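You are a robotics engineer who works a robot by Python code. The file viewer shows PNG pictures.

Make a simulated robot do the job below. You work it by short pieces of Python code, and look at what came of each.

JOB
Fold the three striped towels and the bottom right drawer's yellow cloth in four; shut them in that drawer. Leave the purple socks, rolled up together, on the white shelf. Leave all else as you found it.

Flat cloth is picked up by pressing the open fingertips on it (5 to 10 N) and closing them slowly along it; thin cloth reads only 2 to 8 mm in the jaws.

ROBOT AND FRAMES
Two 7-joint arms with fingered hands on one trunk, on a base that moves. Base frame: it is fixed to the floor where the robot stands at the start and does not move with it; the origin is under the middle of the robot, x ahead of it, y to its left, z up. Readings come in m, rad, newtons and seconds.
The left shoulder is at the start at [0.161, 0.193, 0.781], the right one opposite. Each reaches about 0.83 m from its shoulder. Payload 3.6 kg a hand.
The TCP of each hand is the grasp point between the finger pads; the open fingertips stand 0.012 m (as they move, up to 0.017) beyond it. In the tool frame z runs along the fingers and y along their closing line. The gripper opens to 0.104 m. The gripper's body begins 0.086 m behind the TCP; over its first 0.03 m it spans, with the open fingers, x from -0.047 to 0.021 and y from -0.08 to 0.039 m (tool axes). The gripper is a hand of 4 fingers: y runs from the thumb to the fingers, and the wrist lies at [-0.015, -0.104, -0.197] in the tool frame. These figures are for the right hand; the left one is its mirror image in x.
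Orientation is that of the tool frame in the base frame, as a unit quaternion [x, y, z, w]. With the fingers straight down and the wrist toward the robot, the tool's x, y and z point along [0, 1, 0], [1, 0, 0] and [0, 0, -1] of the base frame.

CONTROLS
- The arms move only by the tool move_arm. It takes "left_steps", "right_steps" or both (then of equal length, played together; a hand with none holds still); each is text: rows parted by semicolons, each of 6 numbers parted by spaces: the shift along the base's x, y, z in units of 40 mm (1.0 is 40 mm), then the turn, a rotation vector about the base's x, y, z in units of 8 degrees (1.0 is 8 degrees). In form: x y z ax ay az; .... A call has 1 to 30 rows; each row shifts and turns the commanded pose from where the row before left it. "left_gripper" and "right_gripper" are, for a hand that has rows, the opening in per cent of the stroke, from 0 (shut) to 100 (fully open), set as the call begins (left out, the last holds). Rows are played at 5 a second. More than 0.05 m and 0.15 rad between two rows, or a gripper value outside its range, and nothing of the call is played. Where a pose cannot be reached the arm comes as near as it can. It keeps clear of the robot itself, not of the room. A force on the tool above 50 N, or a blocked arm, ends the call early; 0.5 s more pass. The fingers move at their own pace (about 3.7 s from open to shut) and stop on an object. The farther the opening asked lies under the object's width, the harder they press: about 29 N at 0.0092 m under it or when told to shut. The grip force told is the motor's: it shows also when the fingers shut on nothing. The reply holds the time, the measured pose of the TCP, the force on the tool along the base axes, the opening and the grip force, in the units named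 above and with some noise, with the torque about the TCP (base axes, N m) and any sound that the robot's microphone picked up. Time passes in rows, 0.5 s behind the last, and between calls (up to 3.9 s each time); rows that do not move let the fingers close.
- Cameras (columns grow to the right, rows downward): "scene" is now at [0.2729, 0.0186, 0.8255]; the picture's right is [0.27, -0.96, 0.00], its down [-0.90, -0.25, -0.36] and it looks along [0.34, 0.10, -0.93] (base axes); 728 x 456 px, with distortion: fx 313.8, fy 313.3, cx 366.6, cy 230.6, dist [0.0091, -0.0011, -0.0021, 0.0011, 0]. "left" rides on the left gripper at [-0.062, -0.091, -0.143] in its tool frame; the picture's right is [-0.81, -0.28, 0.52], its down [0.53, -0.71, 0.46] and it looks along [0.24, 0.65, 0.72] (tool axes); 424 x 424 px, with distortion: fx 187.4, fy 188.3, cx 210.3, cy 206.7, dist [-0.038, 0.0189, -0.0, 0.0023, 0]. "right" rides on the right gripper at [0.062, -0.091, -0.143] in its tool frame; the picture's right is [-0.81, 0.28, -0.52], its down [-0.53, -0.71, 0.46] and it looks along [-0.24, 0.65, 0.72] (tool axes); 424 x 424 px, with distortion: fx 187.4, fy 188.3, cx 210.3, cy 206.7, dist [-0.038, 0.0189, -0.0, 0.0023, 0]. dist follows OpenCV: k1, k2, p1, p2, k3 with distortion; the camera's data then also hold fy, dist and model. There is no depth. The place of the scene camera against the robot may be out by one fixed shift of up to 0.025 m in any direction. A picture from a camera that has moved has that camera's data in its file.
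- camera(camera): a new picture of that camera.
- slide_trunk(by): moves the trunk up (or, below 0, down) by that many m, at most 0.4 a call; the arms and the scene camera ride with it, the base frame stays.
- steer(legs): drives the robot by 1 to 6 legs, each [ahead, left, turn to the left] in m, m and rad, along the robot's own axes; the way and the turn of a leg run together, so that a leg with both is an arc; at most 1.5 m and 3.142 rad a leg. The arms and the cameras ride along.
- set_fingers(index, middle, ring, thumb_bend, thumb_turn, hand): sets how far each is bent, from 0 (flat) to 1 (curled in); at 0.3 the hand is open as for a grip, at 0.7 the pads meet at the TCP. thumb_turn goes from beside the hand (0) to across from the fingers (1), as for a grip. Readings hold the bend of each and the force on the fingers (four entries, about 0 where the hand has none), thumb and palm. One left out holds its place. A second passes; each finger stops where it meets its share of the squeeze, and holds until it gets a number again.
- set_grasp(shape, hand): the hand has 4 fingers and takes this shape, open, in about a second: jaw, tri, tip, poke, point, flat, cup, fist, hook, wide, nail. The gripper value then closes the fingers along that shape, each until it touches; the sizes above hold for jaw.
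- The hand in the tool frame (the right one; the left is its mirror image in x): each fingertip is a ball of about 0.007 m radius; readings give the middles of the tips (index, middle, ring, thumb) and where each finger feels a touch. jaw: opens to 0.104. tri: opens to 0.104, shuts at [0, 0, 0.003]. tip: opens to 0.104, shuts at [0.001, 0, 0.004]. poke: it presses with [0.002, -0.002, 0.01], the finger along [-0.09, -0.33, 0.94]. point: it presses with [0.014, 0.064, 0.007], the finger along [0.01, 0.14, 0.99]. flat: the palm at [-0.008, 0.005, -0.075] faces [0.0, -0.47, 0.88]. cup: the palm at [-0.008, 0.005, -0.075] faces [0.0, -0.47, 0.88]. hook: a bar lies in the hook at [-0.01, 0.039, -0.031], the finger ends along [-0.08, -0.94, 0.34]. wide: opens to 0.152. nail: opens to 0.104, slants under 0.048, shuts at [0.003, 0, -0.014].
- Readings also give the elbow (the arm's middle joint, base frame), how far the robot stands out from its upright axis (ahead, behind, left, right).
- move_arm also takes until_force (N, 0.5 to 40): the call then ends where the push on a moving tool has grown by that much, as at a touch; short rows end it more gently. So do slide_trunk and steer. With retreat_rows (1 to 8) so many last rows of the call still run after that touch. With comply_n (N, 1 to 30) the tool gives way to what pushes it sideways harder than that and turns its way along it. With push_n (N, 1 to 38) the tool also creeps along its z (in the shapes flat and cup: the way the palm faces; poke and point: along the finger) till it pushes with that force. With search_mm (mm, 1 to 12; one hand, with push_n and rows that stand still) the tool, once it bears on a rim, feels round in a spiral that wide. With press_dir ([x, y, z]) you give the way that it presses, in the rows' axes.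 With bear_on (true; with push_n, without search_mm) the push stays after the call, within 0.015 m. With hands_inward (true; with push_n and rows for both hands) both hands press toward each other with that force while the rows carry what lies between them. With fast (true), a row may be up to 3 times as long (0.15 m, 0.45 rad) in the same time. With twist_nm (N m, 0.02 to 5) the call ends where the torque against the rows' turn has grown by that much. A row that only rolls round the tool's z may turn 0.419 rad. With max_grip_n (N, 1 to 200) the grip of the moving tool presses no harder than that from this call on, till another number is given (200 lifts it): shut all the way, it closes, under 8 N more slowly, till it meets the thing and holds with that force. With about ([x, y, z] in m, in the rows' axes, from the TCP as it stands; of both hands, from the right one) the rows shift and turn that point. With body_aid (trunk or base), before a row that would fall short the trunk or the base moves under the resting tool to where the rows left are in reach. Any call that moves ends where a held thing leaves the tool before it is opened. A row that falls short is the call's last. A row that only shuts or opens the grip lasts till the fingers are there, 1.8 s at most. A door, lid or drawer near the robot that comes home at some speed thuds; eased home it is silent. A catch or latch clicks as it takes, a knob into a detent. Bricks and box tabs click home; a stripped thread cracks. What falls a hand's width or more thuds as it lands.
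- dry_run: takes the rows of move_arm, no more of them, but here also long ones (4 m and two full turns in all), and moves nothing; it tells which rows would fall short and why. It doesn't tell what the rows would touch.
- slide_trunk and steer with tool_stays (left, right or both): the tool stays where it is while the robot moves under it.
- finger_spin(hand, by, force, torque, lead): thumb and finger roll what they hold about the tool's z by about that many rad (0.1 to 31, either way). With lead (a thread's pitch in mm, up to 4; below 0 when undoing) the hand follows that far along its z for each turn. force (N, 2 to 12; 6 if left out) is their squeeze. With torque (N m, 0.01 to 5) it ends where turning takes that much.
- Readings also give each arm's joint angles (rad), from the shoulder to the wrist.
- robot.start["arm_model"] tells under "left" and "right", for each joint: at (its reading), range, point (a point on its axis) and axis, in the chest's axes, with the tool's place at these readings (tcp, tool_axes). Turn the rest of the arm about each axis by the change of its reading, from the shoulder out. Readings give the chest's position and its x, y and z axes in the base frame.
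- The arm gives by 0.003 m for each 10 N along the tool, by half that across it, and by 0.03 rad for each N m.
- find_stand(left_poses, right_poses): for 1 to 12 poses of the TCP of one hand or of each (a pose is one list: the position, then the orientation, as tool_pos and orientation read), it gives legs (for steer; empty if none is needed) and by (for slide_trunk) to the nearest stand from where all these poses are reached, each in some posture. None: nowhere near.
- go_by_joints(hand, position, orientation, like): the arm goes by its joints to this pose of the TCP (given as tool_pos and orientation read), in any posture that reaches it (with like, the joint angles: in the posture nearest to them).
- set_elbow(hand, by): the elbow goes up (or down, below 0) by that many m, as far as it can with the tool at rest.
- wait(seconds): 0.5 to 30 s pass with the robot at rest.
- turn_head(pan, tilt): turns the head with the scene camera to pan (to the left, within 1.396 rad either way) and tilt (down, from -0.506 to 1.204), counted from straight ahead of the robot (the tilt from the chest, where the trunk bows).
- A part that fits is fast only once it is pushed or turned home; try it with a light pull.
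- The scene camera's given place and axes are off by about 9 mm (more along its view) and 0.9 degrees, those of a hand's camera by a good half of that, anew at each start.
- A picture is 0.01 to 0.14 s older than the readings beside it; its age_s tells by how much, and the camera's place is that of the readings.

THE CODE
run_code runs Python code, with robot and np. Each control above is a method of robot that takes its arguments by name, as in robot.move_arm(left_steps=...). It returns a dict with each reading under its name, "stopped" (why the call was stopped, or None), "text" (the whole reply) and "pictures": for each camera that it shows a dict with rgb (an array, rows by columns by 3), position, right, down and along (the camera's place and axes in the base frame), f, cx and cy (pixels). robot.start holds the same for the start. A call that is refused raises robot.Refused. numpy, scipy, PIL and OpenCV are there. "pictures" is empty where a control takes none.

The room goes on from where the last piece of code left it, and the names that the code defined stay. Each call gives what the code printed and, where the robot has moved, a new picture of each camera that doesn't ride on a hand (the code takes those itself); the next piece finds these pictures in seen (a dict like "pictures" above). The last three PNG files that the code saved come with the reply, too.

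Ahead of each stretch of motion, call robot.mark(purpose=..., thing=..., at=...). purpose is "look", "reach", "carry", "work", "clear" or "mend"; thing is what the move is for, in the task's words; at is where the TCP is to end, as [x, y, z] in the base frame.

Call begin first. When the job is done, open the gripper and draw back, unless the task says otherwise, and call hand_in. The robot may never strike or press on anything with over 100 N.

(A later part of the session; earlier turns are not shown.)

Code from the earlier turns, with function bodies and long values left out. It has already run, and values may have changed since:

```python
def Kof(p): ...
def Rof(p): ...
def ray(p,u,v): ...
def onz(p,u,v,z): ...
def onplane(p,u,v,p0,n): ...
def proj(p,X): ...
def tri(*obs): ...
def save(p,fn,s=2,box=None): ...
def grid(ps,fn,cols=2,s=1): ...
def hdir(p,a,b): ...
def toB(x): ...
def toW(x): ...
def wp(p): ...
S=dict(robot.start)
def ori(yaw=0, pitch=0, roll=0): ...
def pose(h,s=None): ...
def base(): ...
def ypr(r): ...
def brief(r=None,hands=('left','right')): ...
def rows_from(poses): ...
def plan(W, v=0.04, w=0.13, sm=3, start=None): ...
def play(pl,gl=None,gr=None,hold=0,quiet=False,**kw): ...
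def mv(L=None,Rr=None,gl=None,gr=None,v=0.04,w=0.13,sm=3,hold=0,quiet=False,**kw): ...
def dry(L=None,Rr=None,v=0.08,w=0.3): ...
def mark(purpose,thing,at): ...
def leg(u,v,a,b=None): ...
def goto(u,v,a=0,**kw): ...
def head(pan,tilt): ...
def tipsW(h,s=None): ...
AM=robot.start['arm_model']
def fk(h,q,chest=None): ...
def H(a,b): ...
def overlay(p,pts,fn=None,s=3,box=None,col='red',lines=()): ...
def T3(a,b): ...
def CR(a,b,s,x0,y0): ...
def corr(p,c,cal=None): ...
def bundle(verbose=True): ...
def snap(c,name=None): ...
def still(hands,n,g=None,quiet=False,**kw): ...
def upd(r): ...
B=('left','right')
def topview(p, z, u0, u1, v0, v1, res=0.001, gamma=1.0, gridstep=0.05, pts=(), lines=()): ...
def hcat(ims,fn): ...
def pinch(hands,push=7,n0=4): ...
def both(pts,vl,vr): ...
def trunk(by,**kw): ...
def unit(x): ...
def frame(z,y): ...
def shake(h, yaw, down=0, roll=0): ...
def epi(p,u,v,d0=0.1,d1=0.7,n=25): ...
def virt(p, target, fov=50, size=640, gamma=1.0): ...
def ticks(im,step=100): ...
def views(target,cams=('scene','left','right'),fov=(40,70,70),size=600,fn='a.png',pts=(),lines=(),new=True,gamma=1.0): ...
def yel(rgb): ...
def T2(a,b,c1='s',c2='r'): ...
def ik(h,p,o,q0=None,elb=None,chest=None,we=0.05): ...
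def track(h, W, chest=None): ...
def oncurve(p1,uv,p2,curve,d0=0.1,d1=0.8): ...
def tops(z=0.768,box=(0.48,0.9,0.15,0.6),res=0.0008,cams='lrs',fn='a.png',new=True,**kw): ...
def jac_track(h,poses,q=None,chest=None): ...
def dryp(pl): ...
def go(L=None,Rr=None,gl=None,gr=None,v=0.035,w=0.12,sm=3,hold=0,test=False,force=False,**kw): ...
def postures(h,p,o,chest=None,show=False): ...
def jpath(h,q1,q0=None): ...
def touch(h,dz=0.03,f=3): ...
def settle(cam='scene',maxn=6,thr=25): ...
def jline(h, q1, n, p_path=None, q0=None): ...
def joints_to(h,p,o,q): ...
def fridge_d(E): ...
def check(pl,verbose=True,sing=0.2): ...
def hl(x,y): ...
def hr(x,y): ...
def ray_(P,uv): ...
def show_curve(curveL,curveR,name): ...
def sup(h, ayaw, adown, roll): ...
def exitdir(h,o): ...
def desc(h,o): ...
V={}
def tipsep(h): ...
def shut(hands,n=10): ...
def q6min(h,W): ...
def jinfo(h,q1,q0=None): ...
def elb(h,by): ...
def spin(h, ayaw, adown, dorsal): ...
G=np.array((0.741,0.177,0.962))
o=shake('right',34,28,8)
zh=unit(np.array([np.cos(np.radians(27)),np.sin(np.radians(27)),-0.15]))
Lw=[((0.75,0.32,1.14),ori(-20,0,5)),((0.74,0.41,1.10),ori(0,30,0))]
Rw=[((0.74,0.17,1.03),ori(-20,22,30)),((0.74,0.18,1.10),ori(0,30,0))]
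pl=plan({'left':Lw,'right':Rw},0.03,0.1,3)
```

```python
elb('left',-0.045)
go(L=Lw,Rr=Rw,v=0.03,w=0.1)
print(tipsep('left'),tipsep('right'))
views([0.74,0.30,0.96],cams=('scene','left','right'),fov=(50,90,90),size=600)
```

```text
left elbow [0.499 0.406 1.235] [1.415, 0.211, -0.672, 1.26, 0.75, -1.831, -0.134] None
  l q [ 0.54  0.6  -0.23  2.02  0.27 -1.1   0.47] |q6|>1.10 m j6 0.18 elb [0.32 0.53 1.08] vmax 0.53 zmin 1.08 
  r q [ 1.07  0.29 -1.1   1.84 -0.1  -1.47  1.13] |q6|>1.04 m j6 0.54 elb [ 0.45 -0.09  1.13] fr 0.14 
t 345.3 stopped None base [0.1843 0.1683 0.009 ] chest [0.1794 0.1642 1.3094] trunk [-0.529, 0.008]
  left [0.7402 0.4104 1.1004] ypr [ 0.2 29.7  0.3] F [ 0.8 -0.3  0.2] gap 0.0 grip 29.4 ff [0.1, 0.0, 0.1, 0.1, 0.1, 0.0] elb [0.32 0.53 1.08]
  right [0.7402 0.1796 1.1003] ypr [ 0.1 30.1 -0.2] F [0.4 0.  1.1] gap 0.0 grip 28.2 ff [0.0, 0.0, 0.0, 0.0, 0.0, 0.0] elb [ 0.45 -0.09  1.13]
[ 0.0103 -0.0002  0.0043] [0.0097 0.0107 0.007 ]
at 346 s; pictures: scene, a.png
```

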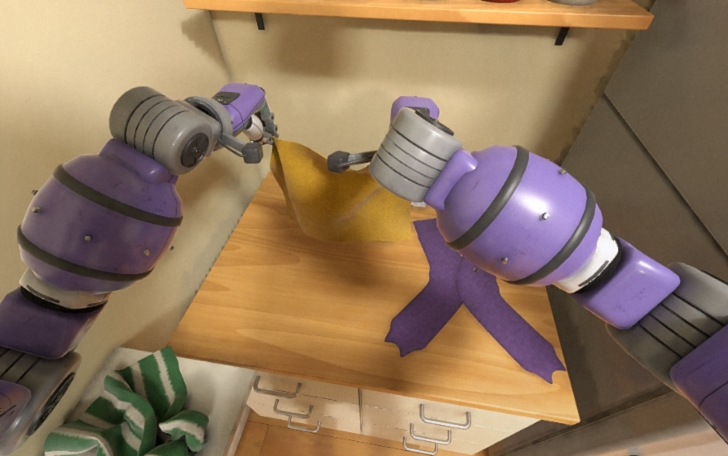

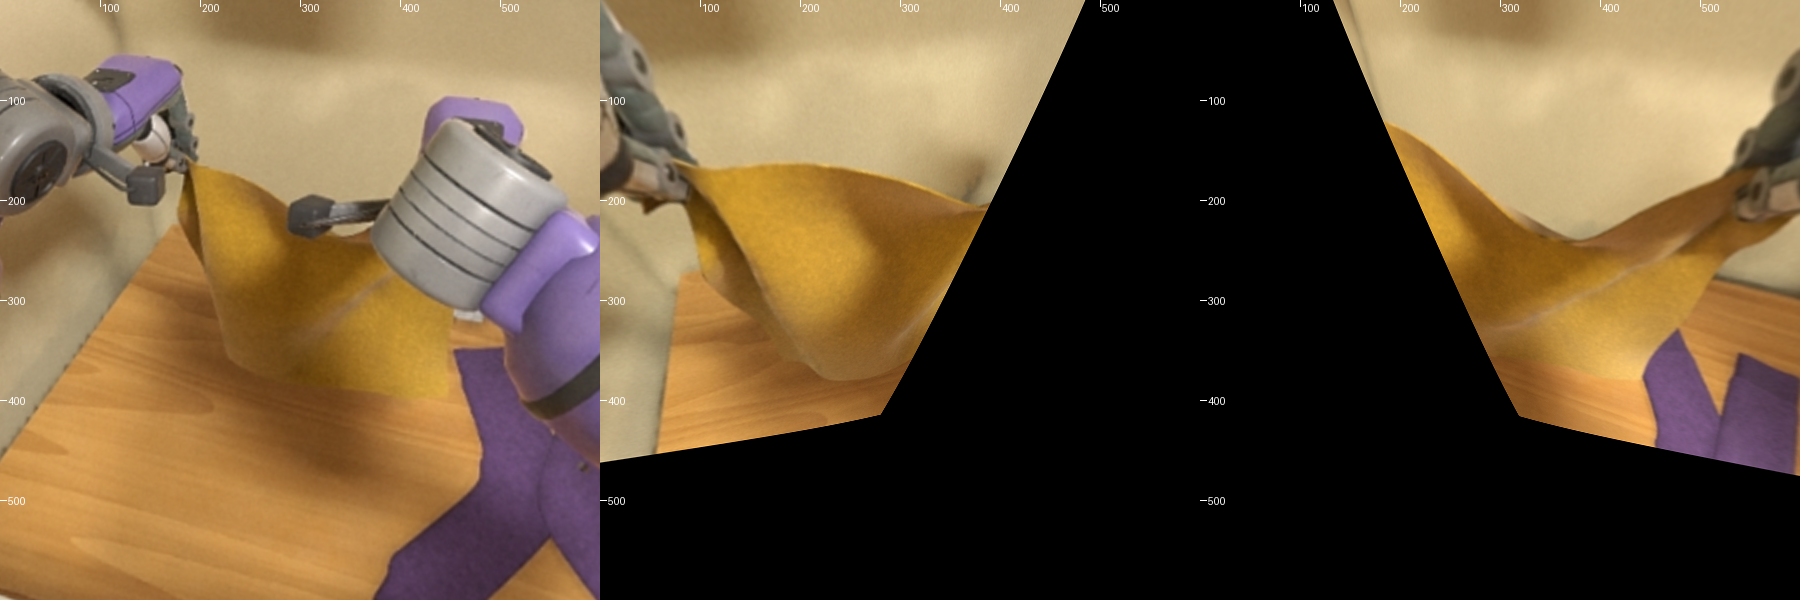

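```python
Lw=[((0.64,0.465,1.09),ori(5,25,0))]
Rw=[((0.64,0.208,1.09),ori(0,25,0))]
go(L=Lw,Rr=Rw,v=0.02,w=0.1,test=True)
```

```text
l q [ 0.19  0.76  0.06  2.31  0.37 -1.22  0.56] |q6|>1.13 m j4 0.20 elb [0.23 0.57 1.08] vmax 0.57 zmin 1.07 
  r q [ 1.    0.23 -1.17  2.09 -0.14 -1.79  1.15] |q6|>1.49 m j6 0.22 elb [ 0.44 -0.07  1.11] fr 0.14 
test True True
at 349 s; pictures: scene
```

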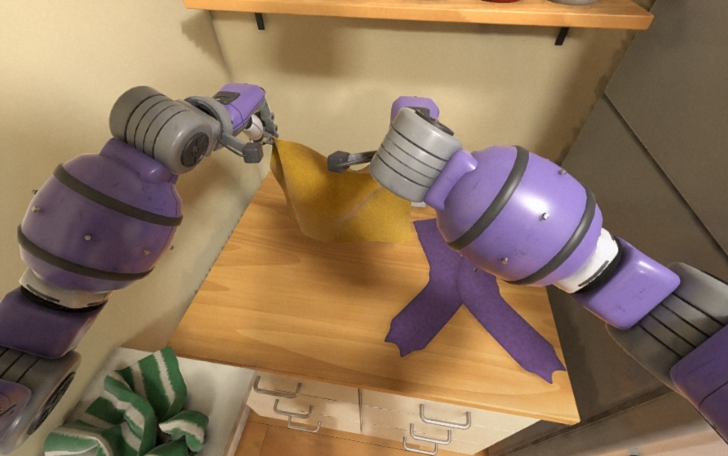

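```python
Lw=[((0.66,0.463,1.09),ori(5,28,0))]
Rw=[((0.66,0.208,1.09),ori(15,28,0))]
mark('work','yellow cloth',Lw[0][0])
go(L=Lw,Rr=Rw,v=0.015,w=0.1,hold=3)
print(tipsep('left'),tipsep('right'))
views([0.66,0.33,0.94],cams=('scene','left','right'),fov=(56,100,100),size=600)
```

```text
l q [ 0.22  0.73  0.02  2.26  0.31 -1.15  0.55] |q6|>1.12 m j4 0.25 elb [0.24 0.57 1.08] vmax 0.57 zmin 1.07 
  r q [ 1.01  0.39 -1.15  2.11  0.   -1.43  1.06] |q6|>1.43 m j4 0.40 elb [ 0.43 -0.12  1.12] fr 0.11 ['FRIDGE']
Traceback (most recent call last):
  File "code126", line 5, in <module>
    go(L=Lw,Rr=Rw,v=0.015,w=0.1,hold=3)
    ~~^^^^^^^^^^^^^^^^^^^^^^^^^^^^^^^^^
  File "code64", line 44, in go
    if not (a and b) and not force: raise RuntimeError('not played')
                                    ^^^^^^^^^^^^^^^^^^^^^^^^^^^^^^^^
RuntimeError: not played
at 349 s; pictures: scene
```

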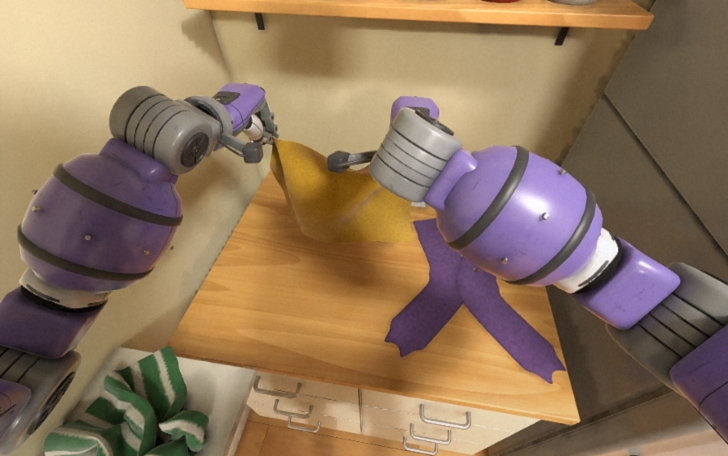

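```python
def swivel(h,dz):
    q=np.array(S[h+'_joint angles'],float); rg=np.array(AM[h]['range']); p0,o0,pts=fk(h,q); z0=pts[3][2]
    for it in range(80):
        a,b,pts=fk(h,q); J=np.zeros((6,7)); g=np.zeros(7)
        for j in range(7):
            dq=q.copy();dq[j]+=1e-4; a2,b2,p2=fk(h,dq); J[:,j]=np.r_[a2-a,0.2*(b2*b.inv()).as_rotvec()]/1e-4; g[j]=(p2[3][2]-pts[3][2])/1e-4
        nv=np.linalg.svd(J)[2][-1]; s=g@nv; rem=z0+dz-pts[3][2]
        if abs(rem)<0.002 or abs(s)<0.004: break
        qn=q+nv*np.clip(rem/s,-0.06,0.06)+np.linalg.pinv(J)@np.r_[p0-a,0.2*(o0*b.inv()).as_rotvec()]
        if (qn<rg[:,0]).any() or (qn>rg[:,1]).any(): break
        q=qn
    return q,fk(h,q)[2][3][2]-z0
def assess(h,ps,q=None):
    T=jac_track(h,ps[1:],q); Q=np.array([t[0] for t in T]); E=np.array([t[2][3] for t in T]); Wr=np.array([t[2][5] for t in T])
    return dict(vmax=E[:,1].max(),fr=min(fridge_d(E),fridge_d(Wr)),q6=np.abs(Q[:,5]).min(),err=max(t[1] for t in T),q=Q[-1],e=E[-1])
def go2(L=None,Rr=None,v=0.035,w=0.12,sm=3,**kw):
    W={h:x for h,x in zip(B,(L,Rr)) if x is not None}; pl=plan(W,v,w,sm)
    for h,ps in pl.items():
        good=lambda a,m: a['vmax']<0.585-m and a['fr']>0.11+m
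        if good(assess(h,ps),0): continue
        for dz in (-0.03,-0.05,-0.07,-0.10,-0.14):
            q,d=swivel(h,dz); a=assess(h,ps,q)
            if good(a,0.02) and a['q6']>0.2:
                if kw.get('test'): print('would lower',h,round(d,3))
                else: elb(h,float(round(d,3)))
                break
    return go(L=L,Rr=Rr,v=v,w=w,sm=sm,**kw)
elb('right',-0.05)
go2(L=Lw,Rr=Rw,v=0.015,w=0.1,hold=3)
print(tipsep('left'),tipsep('right'))
views([0.66,0.33,0.94],cams=('scene','left','right'),fov=(56,100,100),size=600)
```

```text
right elbow [ 0.421 -0.057  1.087] [0.881, 0.168, -0.86, 1.84, -0.232, -1.433, 0.885] None
  l q [ 0.22  0.73  0.01  2.26  0.31 -1.15  0.55] |q6|>1.11 m j4 0.25 elb [0.24 0.57 1.08] vmax 0.57 zmin 1.07 
  r q [ 0.78  0.27 -0.91  2.11 -0.09 -1.42  0.79] |q6|>1.42 m j4 0.40 elb [ 0.4  -0.09  1.07] fr 0.15 
t 352.5 stopped None base [0.1843 0.1683 0.009 ] chest [0.1792 0.1643 1.3096] trunk [-0.529, 0.008]
  left [0.6599 0.4633 1.0902] ypr [ 4.8 28.2  0. ] F [ 1.1 -1.1  0.2] gap 0.0 grip 29.0 ff [0.0, 0.0, 0.0, 0.1, 0.1, 0.1] elb [0.24 0.57 1.08]
  right [0.6599 0.2077 1.0896] ypr [14.7 28.   0.1] F [-0.   0.5  1.9] gap 0.0 grip 29.4 ff [0.1, 0.0, 0.0, 0.0, 0.1, 0.0] elb [ 0.39 -0.08  1.07]
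[ 0.0091 -0.001   0.0031] [0.0085 0.0095 0.0058]
at 353 s; pictures: scene, a.png
```

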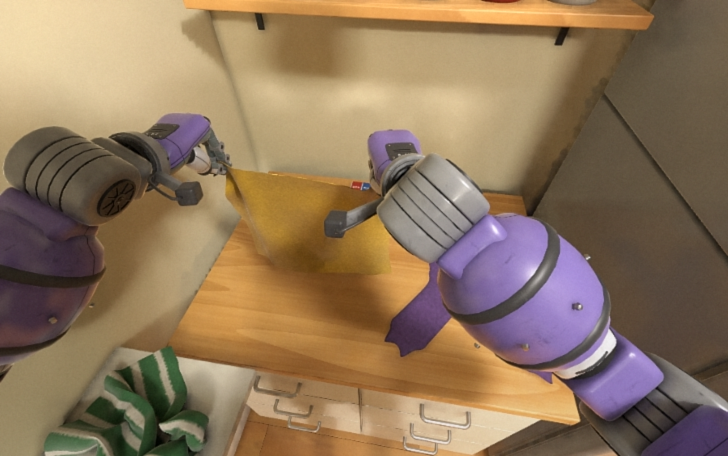

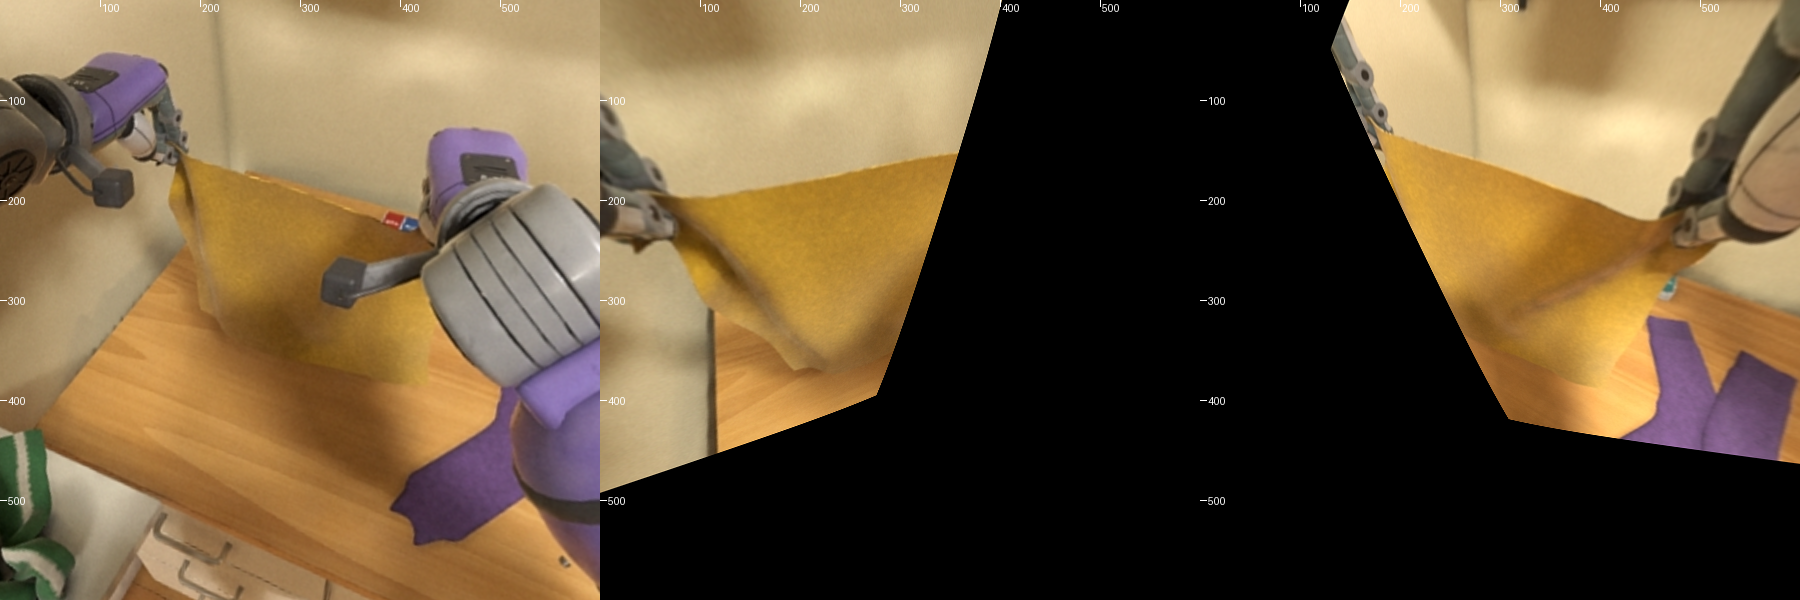

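```python
settle(maxn=3)
views([0.68,0.33,0.83],cams=('scene','left','right'),fov=(36,60,60),size=640,gamma=0.9)
```

```text
moving px 0
at 354 s; pictures: scene, a.png
```

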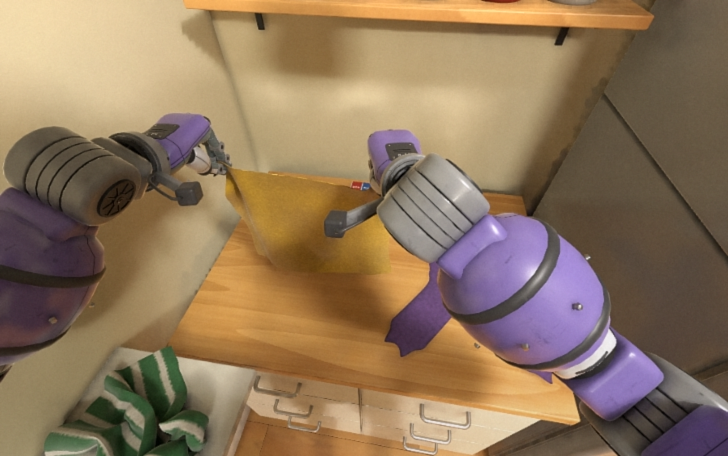

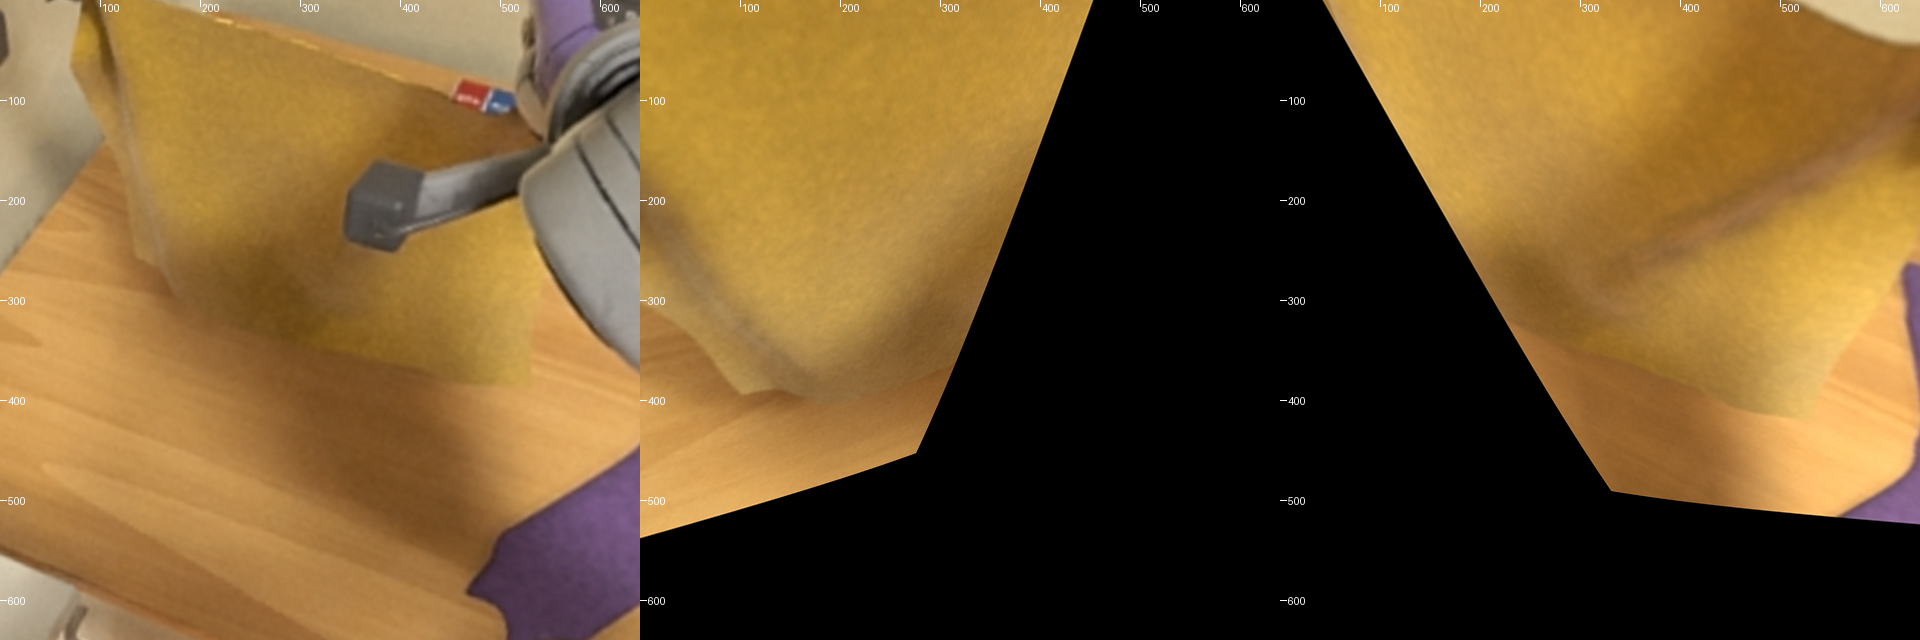

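```python
print('BL',tri((V['s'],134,258),(V['l'],103,394))); print('BR',tri((V['s'],531,385),(V['r'],527,421)))
def pair(pts,vl,vr,yl=5,yr=15):
    return [((u,vl,z),ori(yl,p,0)) for u,z,p in pts],[((u,vr,z),ori(yr,p,0)) for u,z,p in pts]
Lw,Rw=pair([(0.58,1.075,25),(0.60,1.03,22),(0.75,0.915,20),(0.68,0.86,25),(0.60,0.79,30)],0.463,0.208)
go2(L=Lw,Rr=Rw,v=0.02,test=True)
```

```text
BL (array([0.6734, 0.476 , 0.8393]), [0.0001, 0.0001])
BR (array([0.6707, 0.1767, 0.8446]), [0.0032, 0.0032])
  l q [-0.14  0.3   0.02  1.59 -0.17 -0.15  0.49] |q6|>0.15 m j4 0.06 elb [0.14 0.45 1.01] vmax 0.57 zmin 1.01 ['SING']
  r q [ 0.25  0.2  -0.94  1.46 -0.99 -0.64  1.39] |q6|>0.64 m j4 0.22 elb [ 0.25 -0.07  1.  ] fr 0.15 
test False True
at 354 s; pictures: scene
```

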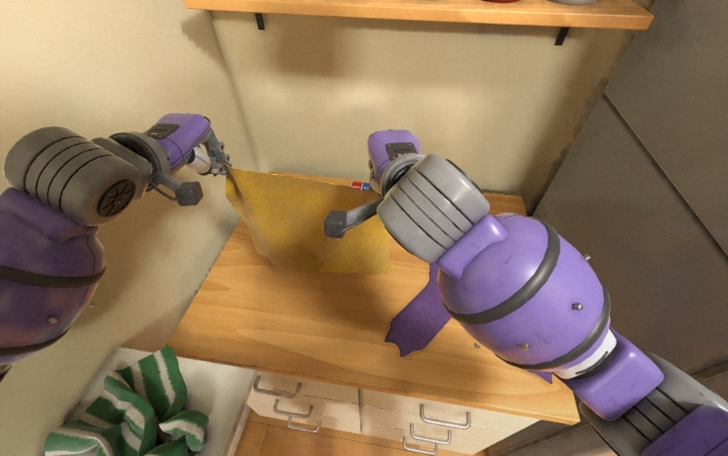

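```python
vl,vr=0.486,0.231
mark('work','yellow cloth',(0.60,vl,0.79))
Lw,Rw=pair([(0.585,1.09,25)],vl,vr)
go2(L=Lw,Rr=Rw,v=0.012)
trunk(-0.06)
Lw,Rw=pair([(0.605,1.0,24),(0.735,0.885,18)],vl,vr)
go2(L=Lw,Rr=Rw,v=0.015,hold=2)
views([0.66,0.36,0.80],cams=('scene','left','right'),fov=(44,90,90),size=600,gamma=0.9)
```

```text
l q [-0.11  0.79  0.32  2.45  0.46 -1.16  0.54] |q6|>1.15 m j4 0.06 elb [0.17 0.58 1.09] vmax 0.58 zmin 1.08 
  r q [ 0.71  0.18 -1.02  2.28 -0.21 -1.66  0.79] |q6|>1.43 m j4 0.24 elb [ 0.38 -0.06  1.05] fr 0.15 
t 356.2 stopped None base [0.1843 0.1682 0.009 ] chest [0.1787 0.1642 1.3098] trunk [-0.529, 0.008]
  left [0.5845 0.4857 1.0903] ypr [ 5.1 24.7 -0.1] F [ 0.8 -0.9  0. ] gap 0.0 grip 29.3 ff [0.1, 0.0, 0.1, 0.0, 0.0, 0.0] elb [0.17 0.58 1.09]
  right [0.585  0.2307 1.0899] ypr [15.1 25.4  0. ] F [-0.3  0.3  1.6] gap 0.0 grip 29.0 ff [0.0, 0.0, 0.1, 0.1, 0.0, 0.0] elb [ 0.38 -0.06  1.05]
>> left hand out of reach, approached as far as the arm can: row 1
t 357.3 stopped None base [0.1843 0.1682 0.009 ] chest [0.198  0.1643 1.2891] trunk [-0.506, 0.03]
  left [0.5846 0.486  1.0679] ypr [ 5.2 24.8  0.1] F [ 0.7 -0.8 -0.1] gap 0.0 grip 28.8 ff [0.0, 0.1, 0.0, 0.0, 0.0, 0.0] elb [0.17 0.58 1.07]
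  right [0.5853 0.2309 1.0679] ypr [15.1 25.1 -0.2] F [-0.1  0.6  2.2] gap 0.0 grip 28.9 ff [0.0, 0.0, 0.0, 0.0, 0.1, 0.1] elb [ 0.39 -0.05  1.02]
[0.43, 0.26, 0.5, 0.3] [0.9607, 0.1366, -0.2418]
  l q [ 0.4   0.56 -0.15  1.64  0.28 -0.78  0.36] |q6|>0.78 m j4 0.01 elb [0.29 0.52 1.03] vmax 0.58 zmin 1.03 
  r q [ 0.83  0.16 -1.    1.47 -0.12 -0.97  0.88] |q6|>0.97 m j4 0.20 elb [ 0.4  -0.05  1.03] fr 0.16 
t 362.0 stopped None base [0.1843 0.1682 0.009 ] chest [0.1978 0.1643 1.2889] trunk [-0.506, 0.03]
  left [0.7357 0.4864 0.8845] ypr [ 5.1 18.1 -0.3] F [ 0.7 -0.7 -0.2] gap 0.0 grip 29.2 ff [0.0, 0.0, 0.0, 0.0, 0.0, 0.1] elb [0.29 0.52 1.02]
  right [0.7353 0.2315 0.8844] ypr [14.9 18.4  0.4] F [0.3 0.3 1.3] gap 0.0 grip 28.7 ff [0.0, 0.0, 0.0, 0.1, 0.0, 0.0] elb [ 0.4  -0.05  1.03]
at 362 s; pictures: scene, a.png
```

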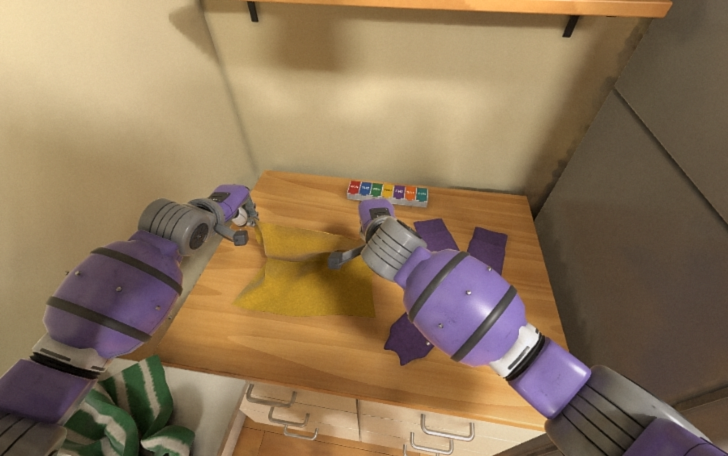

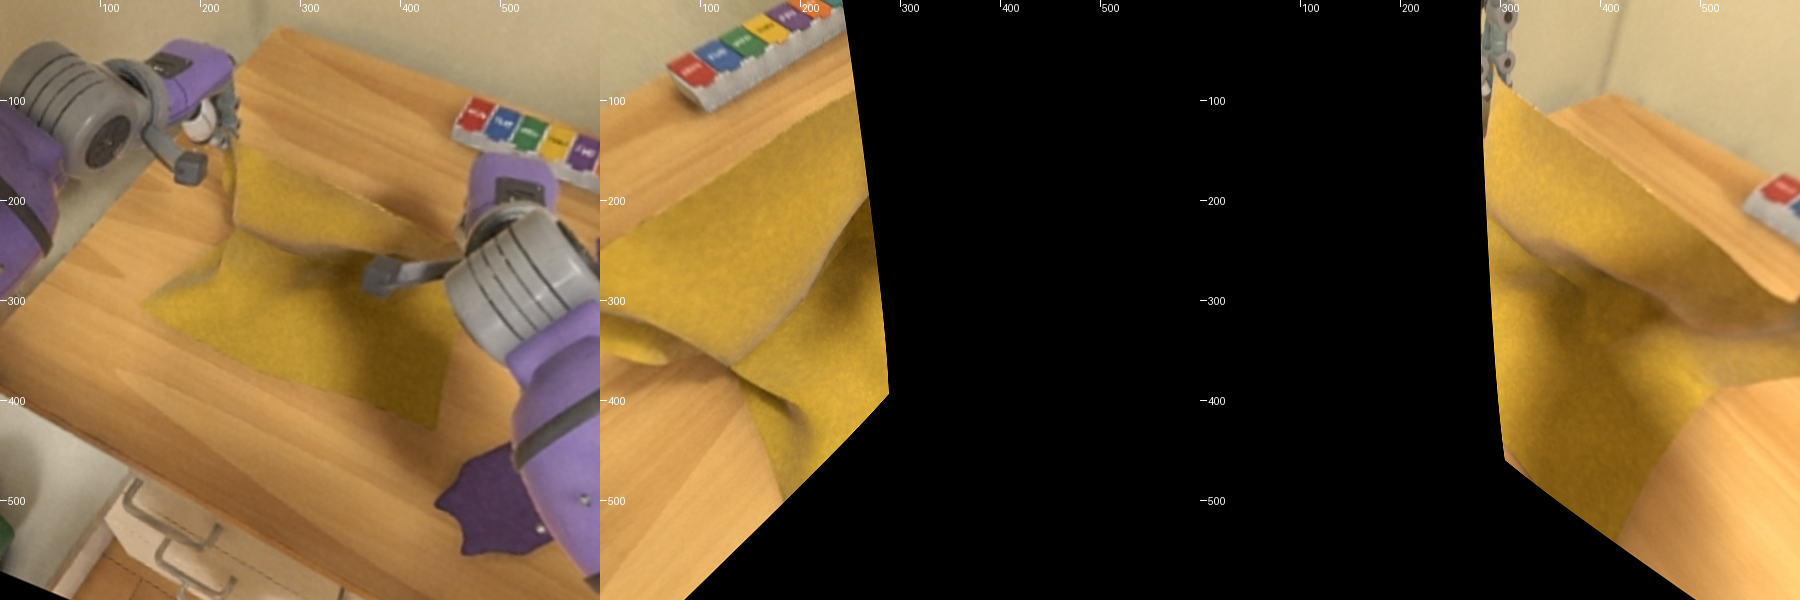

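```python
tops(0.763,box=(0.52,0.88,0.16,0.58),res=0.0007,cams='sl')
print(tri((V['s'],235,228),(V['l'],131,368)),tri((V['s'],220,268),(V['l'],200,410)))
```

```text
(array([0.7146, 0.4672, 0.7836]), [0.0009, 0.0009]) (array([0.6592, 0.4508, 0.7908]), [0.0018, 0.0018])
at 362 s; pictures: a.png
```

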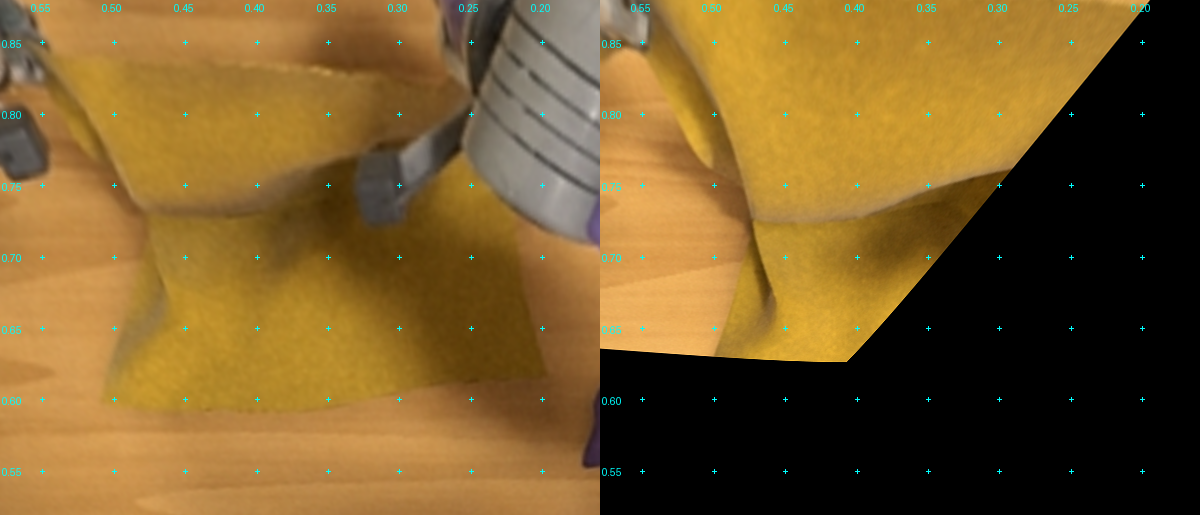

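```python
Lw=[((0.825,0.497,0.895),ori(10,10,0))]; Rw=[((0.815,0.238,0.895),ori(15,18,0))]
go2(L=Lw,Rr=Rw,v=0.015,hold=2)
tops(0.763,box=(0.52,0.92,0.16,0.60),res=0.0007,cams='sl')
```

```text
l q [ 0.83  0.44 -0.25  1.17  0.31 -0.89  0.27] |q6|>0.79 m j2 0.84 elb [0.4  0.48 1.06] vmax 0.52 zmin 1.02 
  r q [ 1.03  0.03 -0.97  1.07  0.01 -0.79  0.8 ] |q6|>0.79 m j2 0.43 elb [ 0.45 -0.01  1.07] fr 0.18 
t 364.9 stopped None base [0.1843 0.1682 0.009 ] chest [0.1979 0.1643 1.2889] trunk [-0.506, 0.03]
  left [0.824  0.4974 0.8949] ypr [ 9.8 10.  -0.1] F [-0.1 -1.  -0.2] gap 0.0 grip 28.9 ff [0.0, 0.0, 0.0, 0.0, 0.1, 0.1] elb [0.4  0.49 1.06]
  right [0.8148 0.238  0.8949] ypr [14.9 17.8 -0. ] F [0.  0.8 1. ] gap 0.0 grip 29.0 ff [0.0, 0.0, 0.0, 0.0, 0.1, 0.0] elb [ 0.45 -0.01  1.07]
at 365 s; pictures: scene, a.png
```

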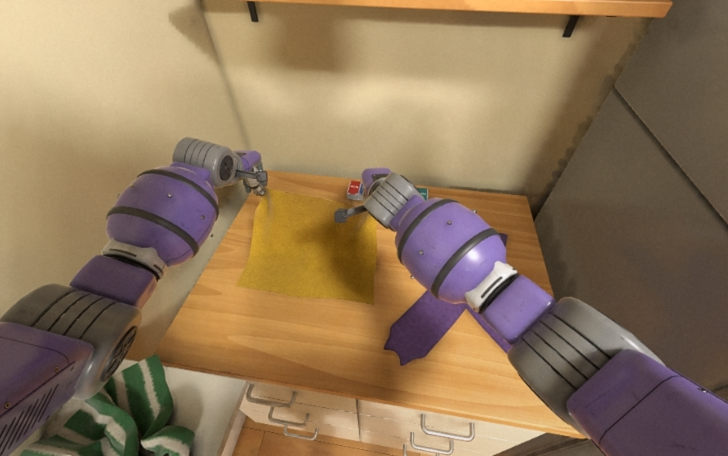

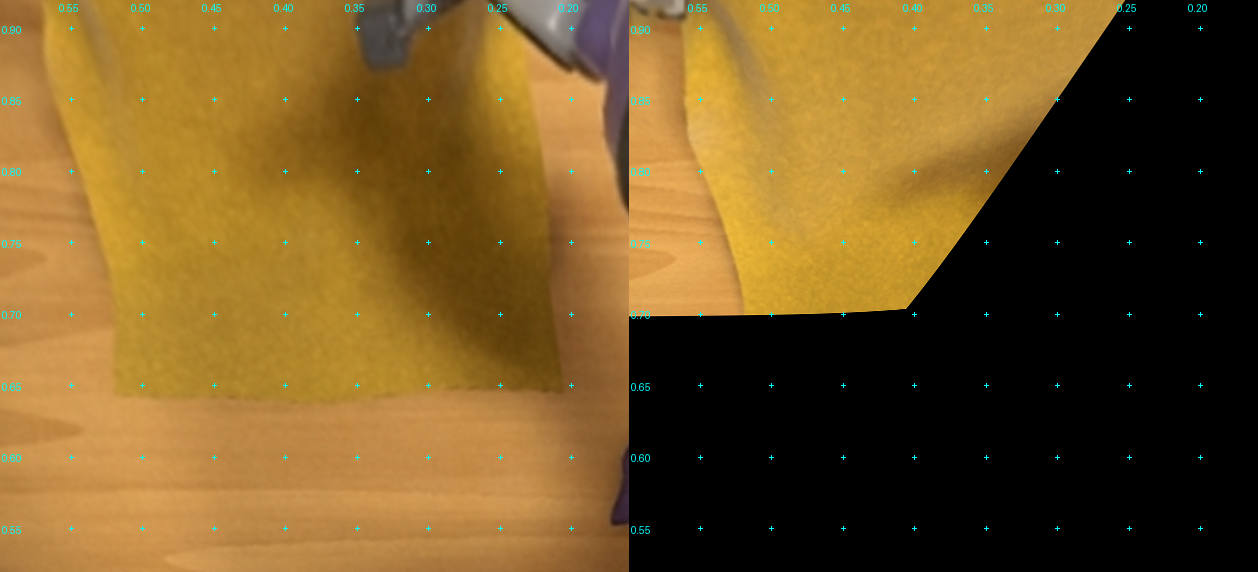

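```python
vl,vr=0.491,0.232
Lw,Rw=pair([(0.79,0.87,16),(0.73,0.835,20),(0.672,0.792,22)],vl,vr,yl=5,yr=10)
mark('work','yellow cloth',Lw[-1][0])
go2(L=Lw,Rr=Rw,v=0.014,hold=2)
tops(0.765,box=(0.56,0.86,0.16,0.58),res=0.0007,cams='slr')
```

```text
l q [ 0.15  0.46 -0.07  1.55  0.16 -0.42  0.34] |q6|>0.42 m j2 0.85 elb [0.22 0.49 1.  ] vmax 0.50 zmin 1.00 
  r q [ 0.58  0.11 -1.02  1.38 -0.59 -0.85  1.19] |q6|>0.80 m j2 0.42 elb [ 0.33 -0.04  0.99] fr 0.21 
t 368.7 stopped None base [0.1843 0.1682 0.009 ] chest [0.1981 0.1643 1.2886] trunk [-0.506, 0.03]
  left [0.6721 0.4918 0.792 ] ypr [ 5.4 21.9  0.3] F [ 0.6 -1.2  0.3] gap 0.0 grip 29.0 ff [0.0, 0.0, 0.1, 0.1, 0.0, 0.0] elb [0.22 0.49 1.  ]
  right [0.6718 0.2317 0.792 ] ypr [10.  21.7 -0.2] F [0.2 0.1 1.4] gap 0.0 grip 28.9 ff [0.0, 0.0, 0.0, 0.0, 0.0, 0.0] elb [ 0.34 -0.04  0.99]
at 369 s; pictures: scene, a.png
```

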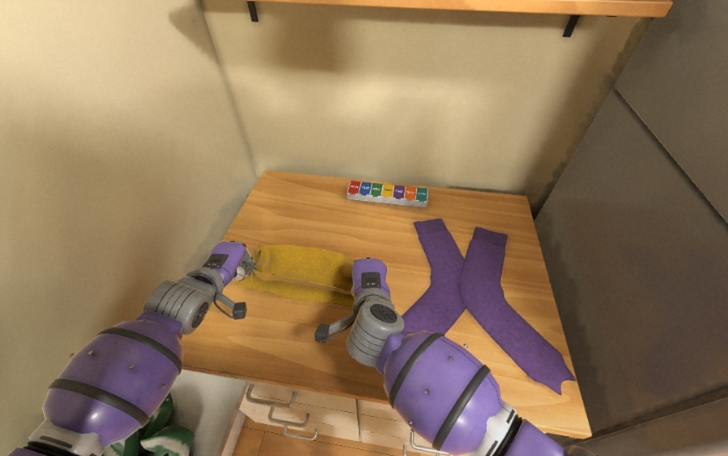

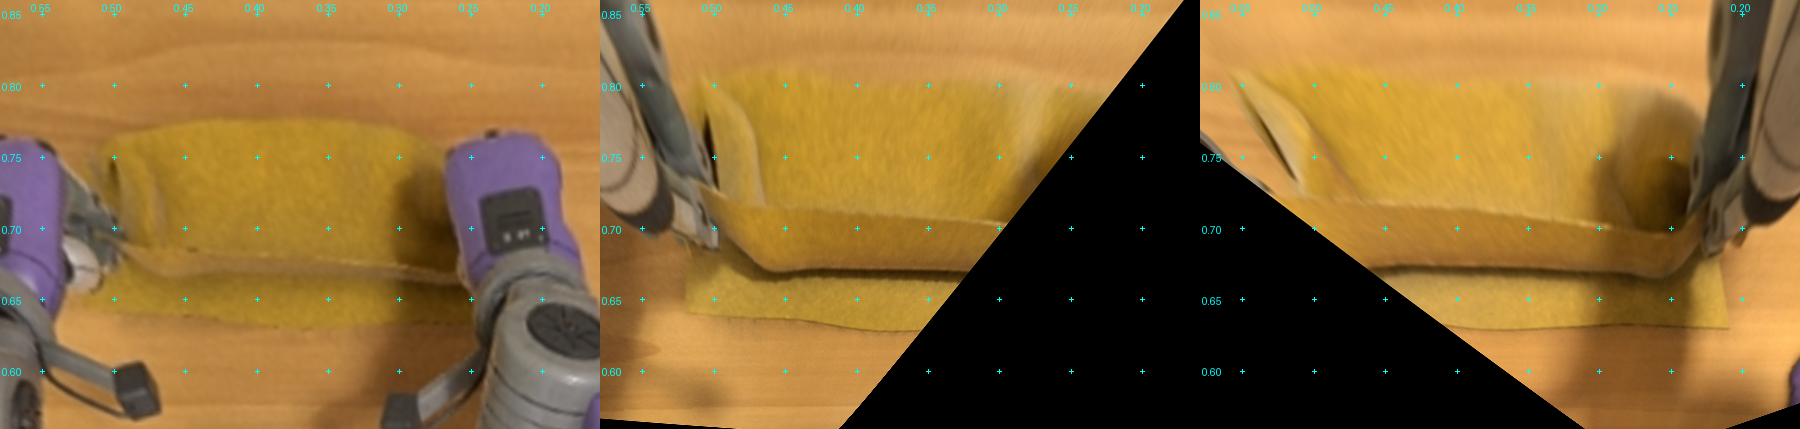

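```python
mark('clear','yellow cloth',(0.60,0.50,0.85))
still(B,4,g=35,quiet=True)
Lw,Rw=pair([(0.625,0.788,22),(0.60,0.80,22)],vl,vr,yl=5,yr=10)
Lw+=[((0.60,0.51,0.86),ori(-15,15,0))]; Rw+=[((0.58,0.20,0.86),ori(25,15,0))]
go2(L=Lw,Rr=Rw,v=[0.012,0.015,0.03])
tops(0.765,box=(0.56,0.86,0.16,0.58),res=0.0007,cams='slr')
```

```text
left elbow [0.223 0.423 0.978] [0.173, 0.194, 0.215, 1.553, 0.419, -0.511, -0.257] None
  l q [-0.07  0.67  0.17  1.84  0.97 -0.7  -0.36] |q6|>0.49 m j2 0.59 elb [0.17 0.55 1.04] vmax 0.55 zmin 0.98 
  r q [ 0.55  0.44 -1.09  1.98 -0.16 -1.05  0.86] |q6|>0.86 m j2 0.52 elb [ 0.32 -0.14  1.01] fr 0.14 
t 374.5 stopped None base [0.1843 0.1682 0.009 ] chest [0.1979 0.1644 1.2888] trunk [-0.506, 0.03]
  left [0.5995 0.5094 0.8604] ypr [-15.1  15.2  -0.1] F [ 0.5 -0.4 -0.3] gap 0.0361 grip 0.2 ff [0.0, 0.1, 0.0, 0.1, 0.0, 0.0] elb [0.17 0.57 1.06]
  right [0.58   0.2001 0.8606] ypr [25.  15.3  0.1] F [ 0.  -0.5  0.8] gap 0.0341 grip 0.1 ff [0.0, 0.1, 0.1, 0.1, 0.1, 0.1] elb [ 0.32 -0.14  1.01]
at 375 s; pictures: scene, a.png
```

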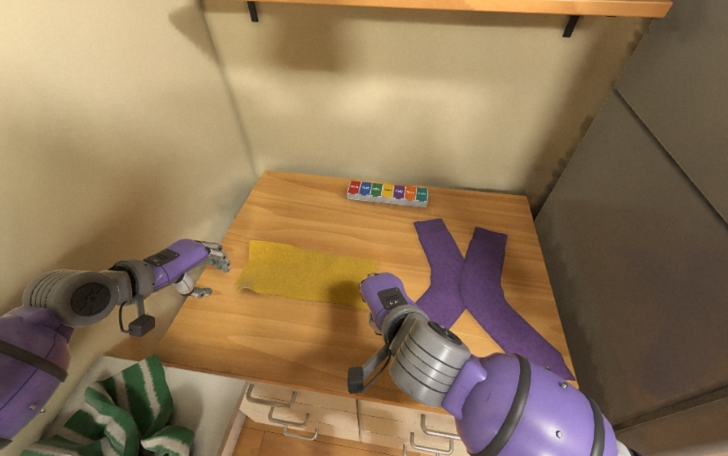

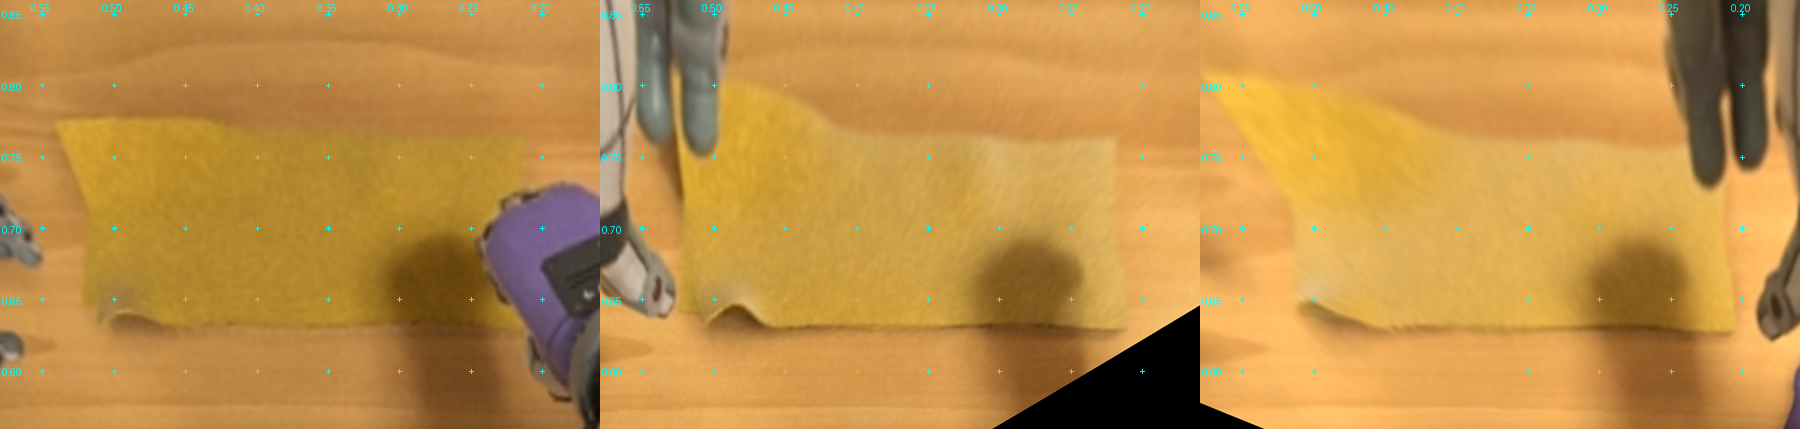

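```python
oL=ori(-90,-2,0)
Lw=[((0.66,0.38,0.86),ori(-60,5,0)),((0.692,0.243,0.80),oL)]
Rw=[((0.58,0.10,0.89),ori(25,15,0)),((0.57,0.04,0.90),ori(30,15,0))]
go2(L=Lw,Rr=Rw,test=True)
go2(L=Lw+[((0.692,0.243,0.772),oL),((0.692,0.36,0.84),oL),((0.692,0.45,0.79),ori(-90,5)),((0.692,0.52,0.785),ori(-85,-5))],test=True)
```

```text
would lower right -0.029
  l q [ 0.98  0.26 -0.74  0.89  1.25 -1.23 -1.38] |q6|>0.65 m j2 0.67 elb [0.44 0.42 1.07] vmax 0.58 zmin 1.06 
  r q [ 0.54  1.04 -0.98  2.23  0.15 -0.72  0.85] |q6|>0.72 m j4 0.28 elb [ 0.29 -0.28  1.12] fr 0.09 ['FRIDGE']
test False True
  l q [ 1.14  0.47 -0.47  0.27  1.26 -1.34 -2.02] |q6|>0.65 m j4 0.23 elb [0.45 0.49 1.13] vmax 0.58 zmin 1.06 ['REACH']
DRY: left hand would fall short: row 20, 21 (row 20: the arm is stretched; short by 0.012 m and 0.0 rad; the last pose is in reach with the trunk moved by -0.1 m; with body_aid the robot looks for a place from which the rows are in reach)
test True False
at 375 s; pictures: scene
```

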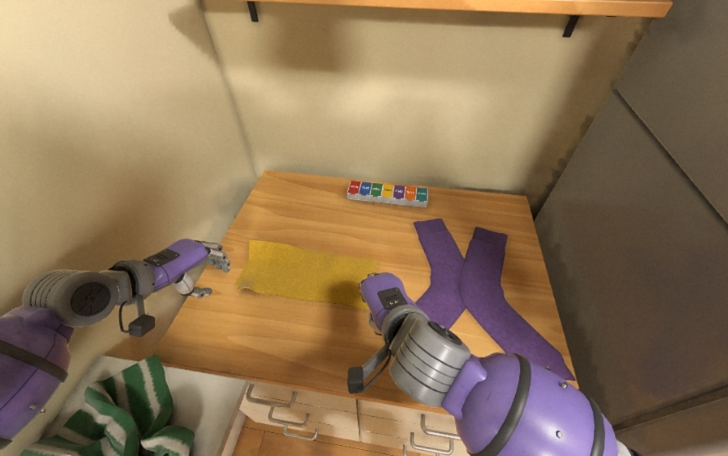

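```python
Rw=[((0.60,0.10,0.89),ori(22,22,0)),((0.61,0.03,0.90),ori(22,30,0))]
elb('right',-0.03)
mark('reach','yellow cloth',(0.692,0.243,0.773))
go2(L=Lw,Rr=Rw,gl=65)
print(np.round(tipsW('left'),3))
views([0.695,0.24,0.775],cams=('scene','left','right'),fov=(22,55,50),size=600,pts=[np.r_[t[:2],0.76] for t in tipsW('left')])
```

```text
right elbow [ 0.273 -0.105  0.985] [0.365, 0.323, -0.864, 1.983, -0.166, -1.009, 0.599] None
  l q [ 0.98  0.27 -0.74  0.9   1.25 -1.24 -1.37] |q6|>0.65 m j2 0.67 elb [0.44 0.42 1.07] vmax 0.58 zmin 1.06 
  r q [ 0.12  0.77 -0.52  2.11 -0.13 -0.51  0.77] |q6|>0.51 m j4 0.38 elb [ 0.22 -0.24  1.05] fr 0.16 
t 378.8 stopped None base [0.1843 0.1682 0.009 ] chest [0.1984 0.1643 1.2883] trunk [-0.506, 0.03]
  left [0.6921 0.2429 0.8004] ypr [-90.3  -1.9   0.1] F [0.1 0.1 0.3] gap 0.0663 grip 0.0 ff [0.1, 0.0, 0.0, 0.0, 0.0, 0.1] elb [0.44 0.42 1.07]
  right [0.6097 0.0301 0.8996] ypr [22.2 29.8 -0.1] F [-0.1  0.1  1.6] gap 0.0341 grip 0.1 ff [0.0, 0.1, 0.0, 0.0, 0.0, 0.0] elb [ 0.21 -0.23  1.05]
[[0.686 0.202 0.795]
 [0.703 0.203 0.795]
 [0.72  0.202 0.797]
 [0.692 0.285 0.8  ]]
at 379 s; pictures: scene, a.png
```

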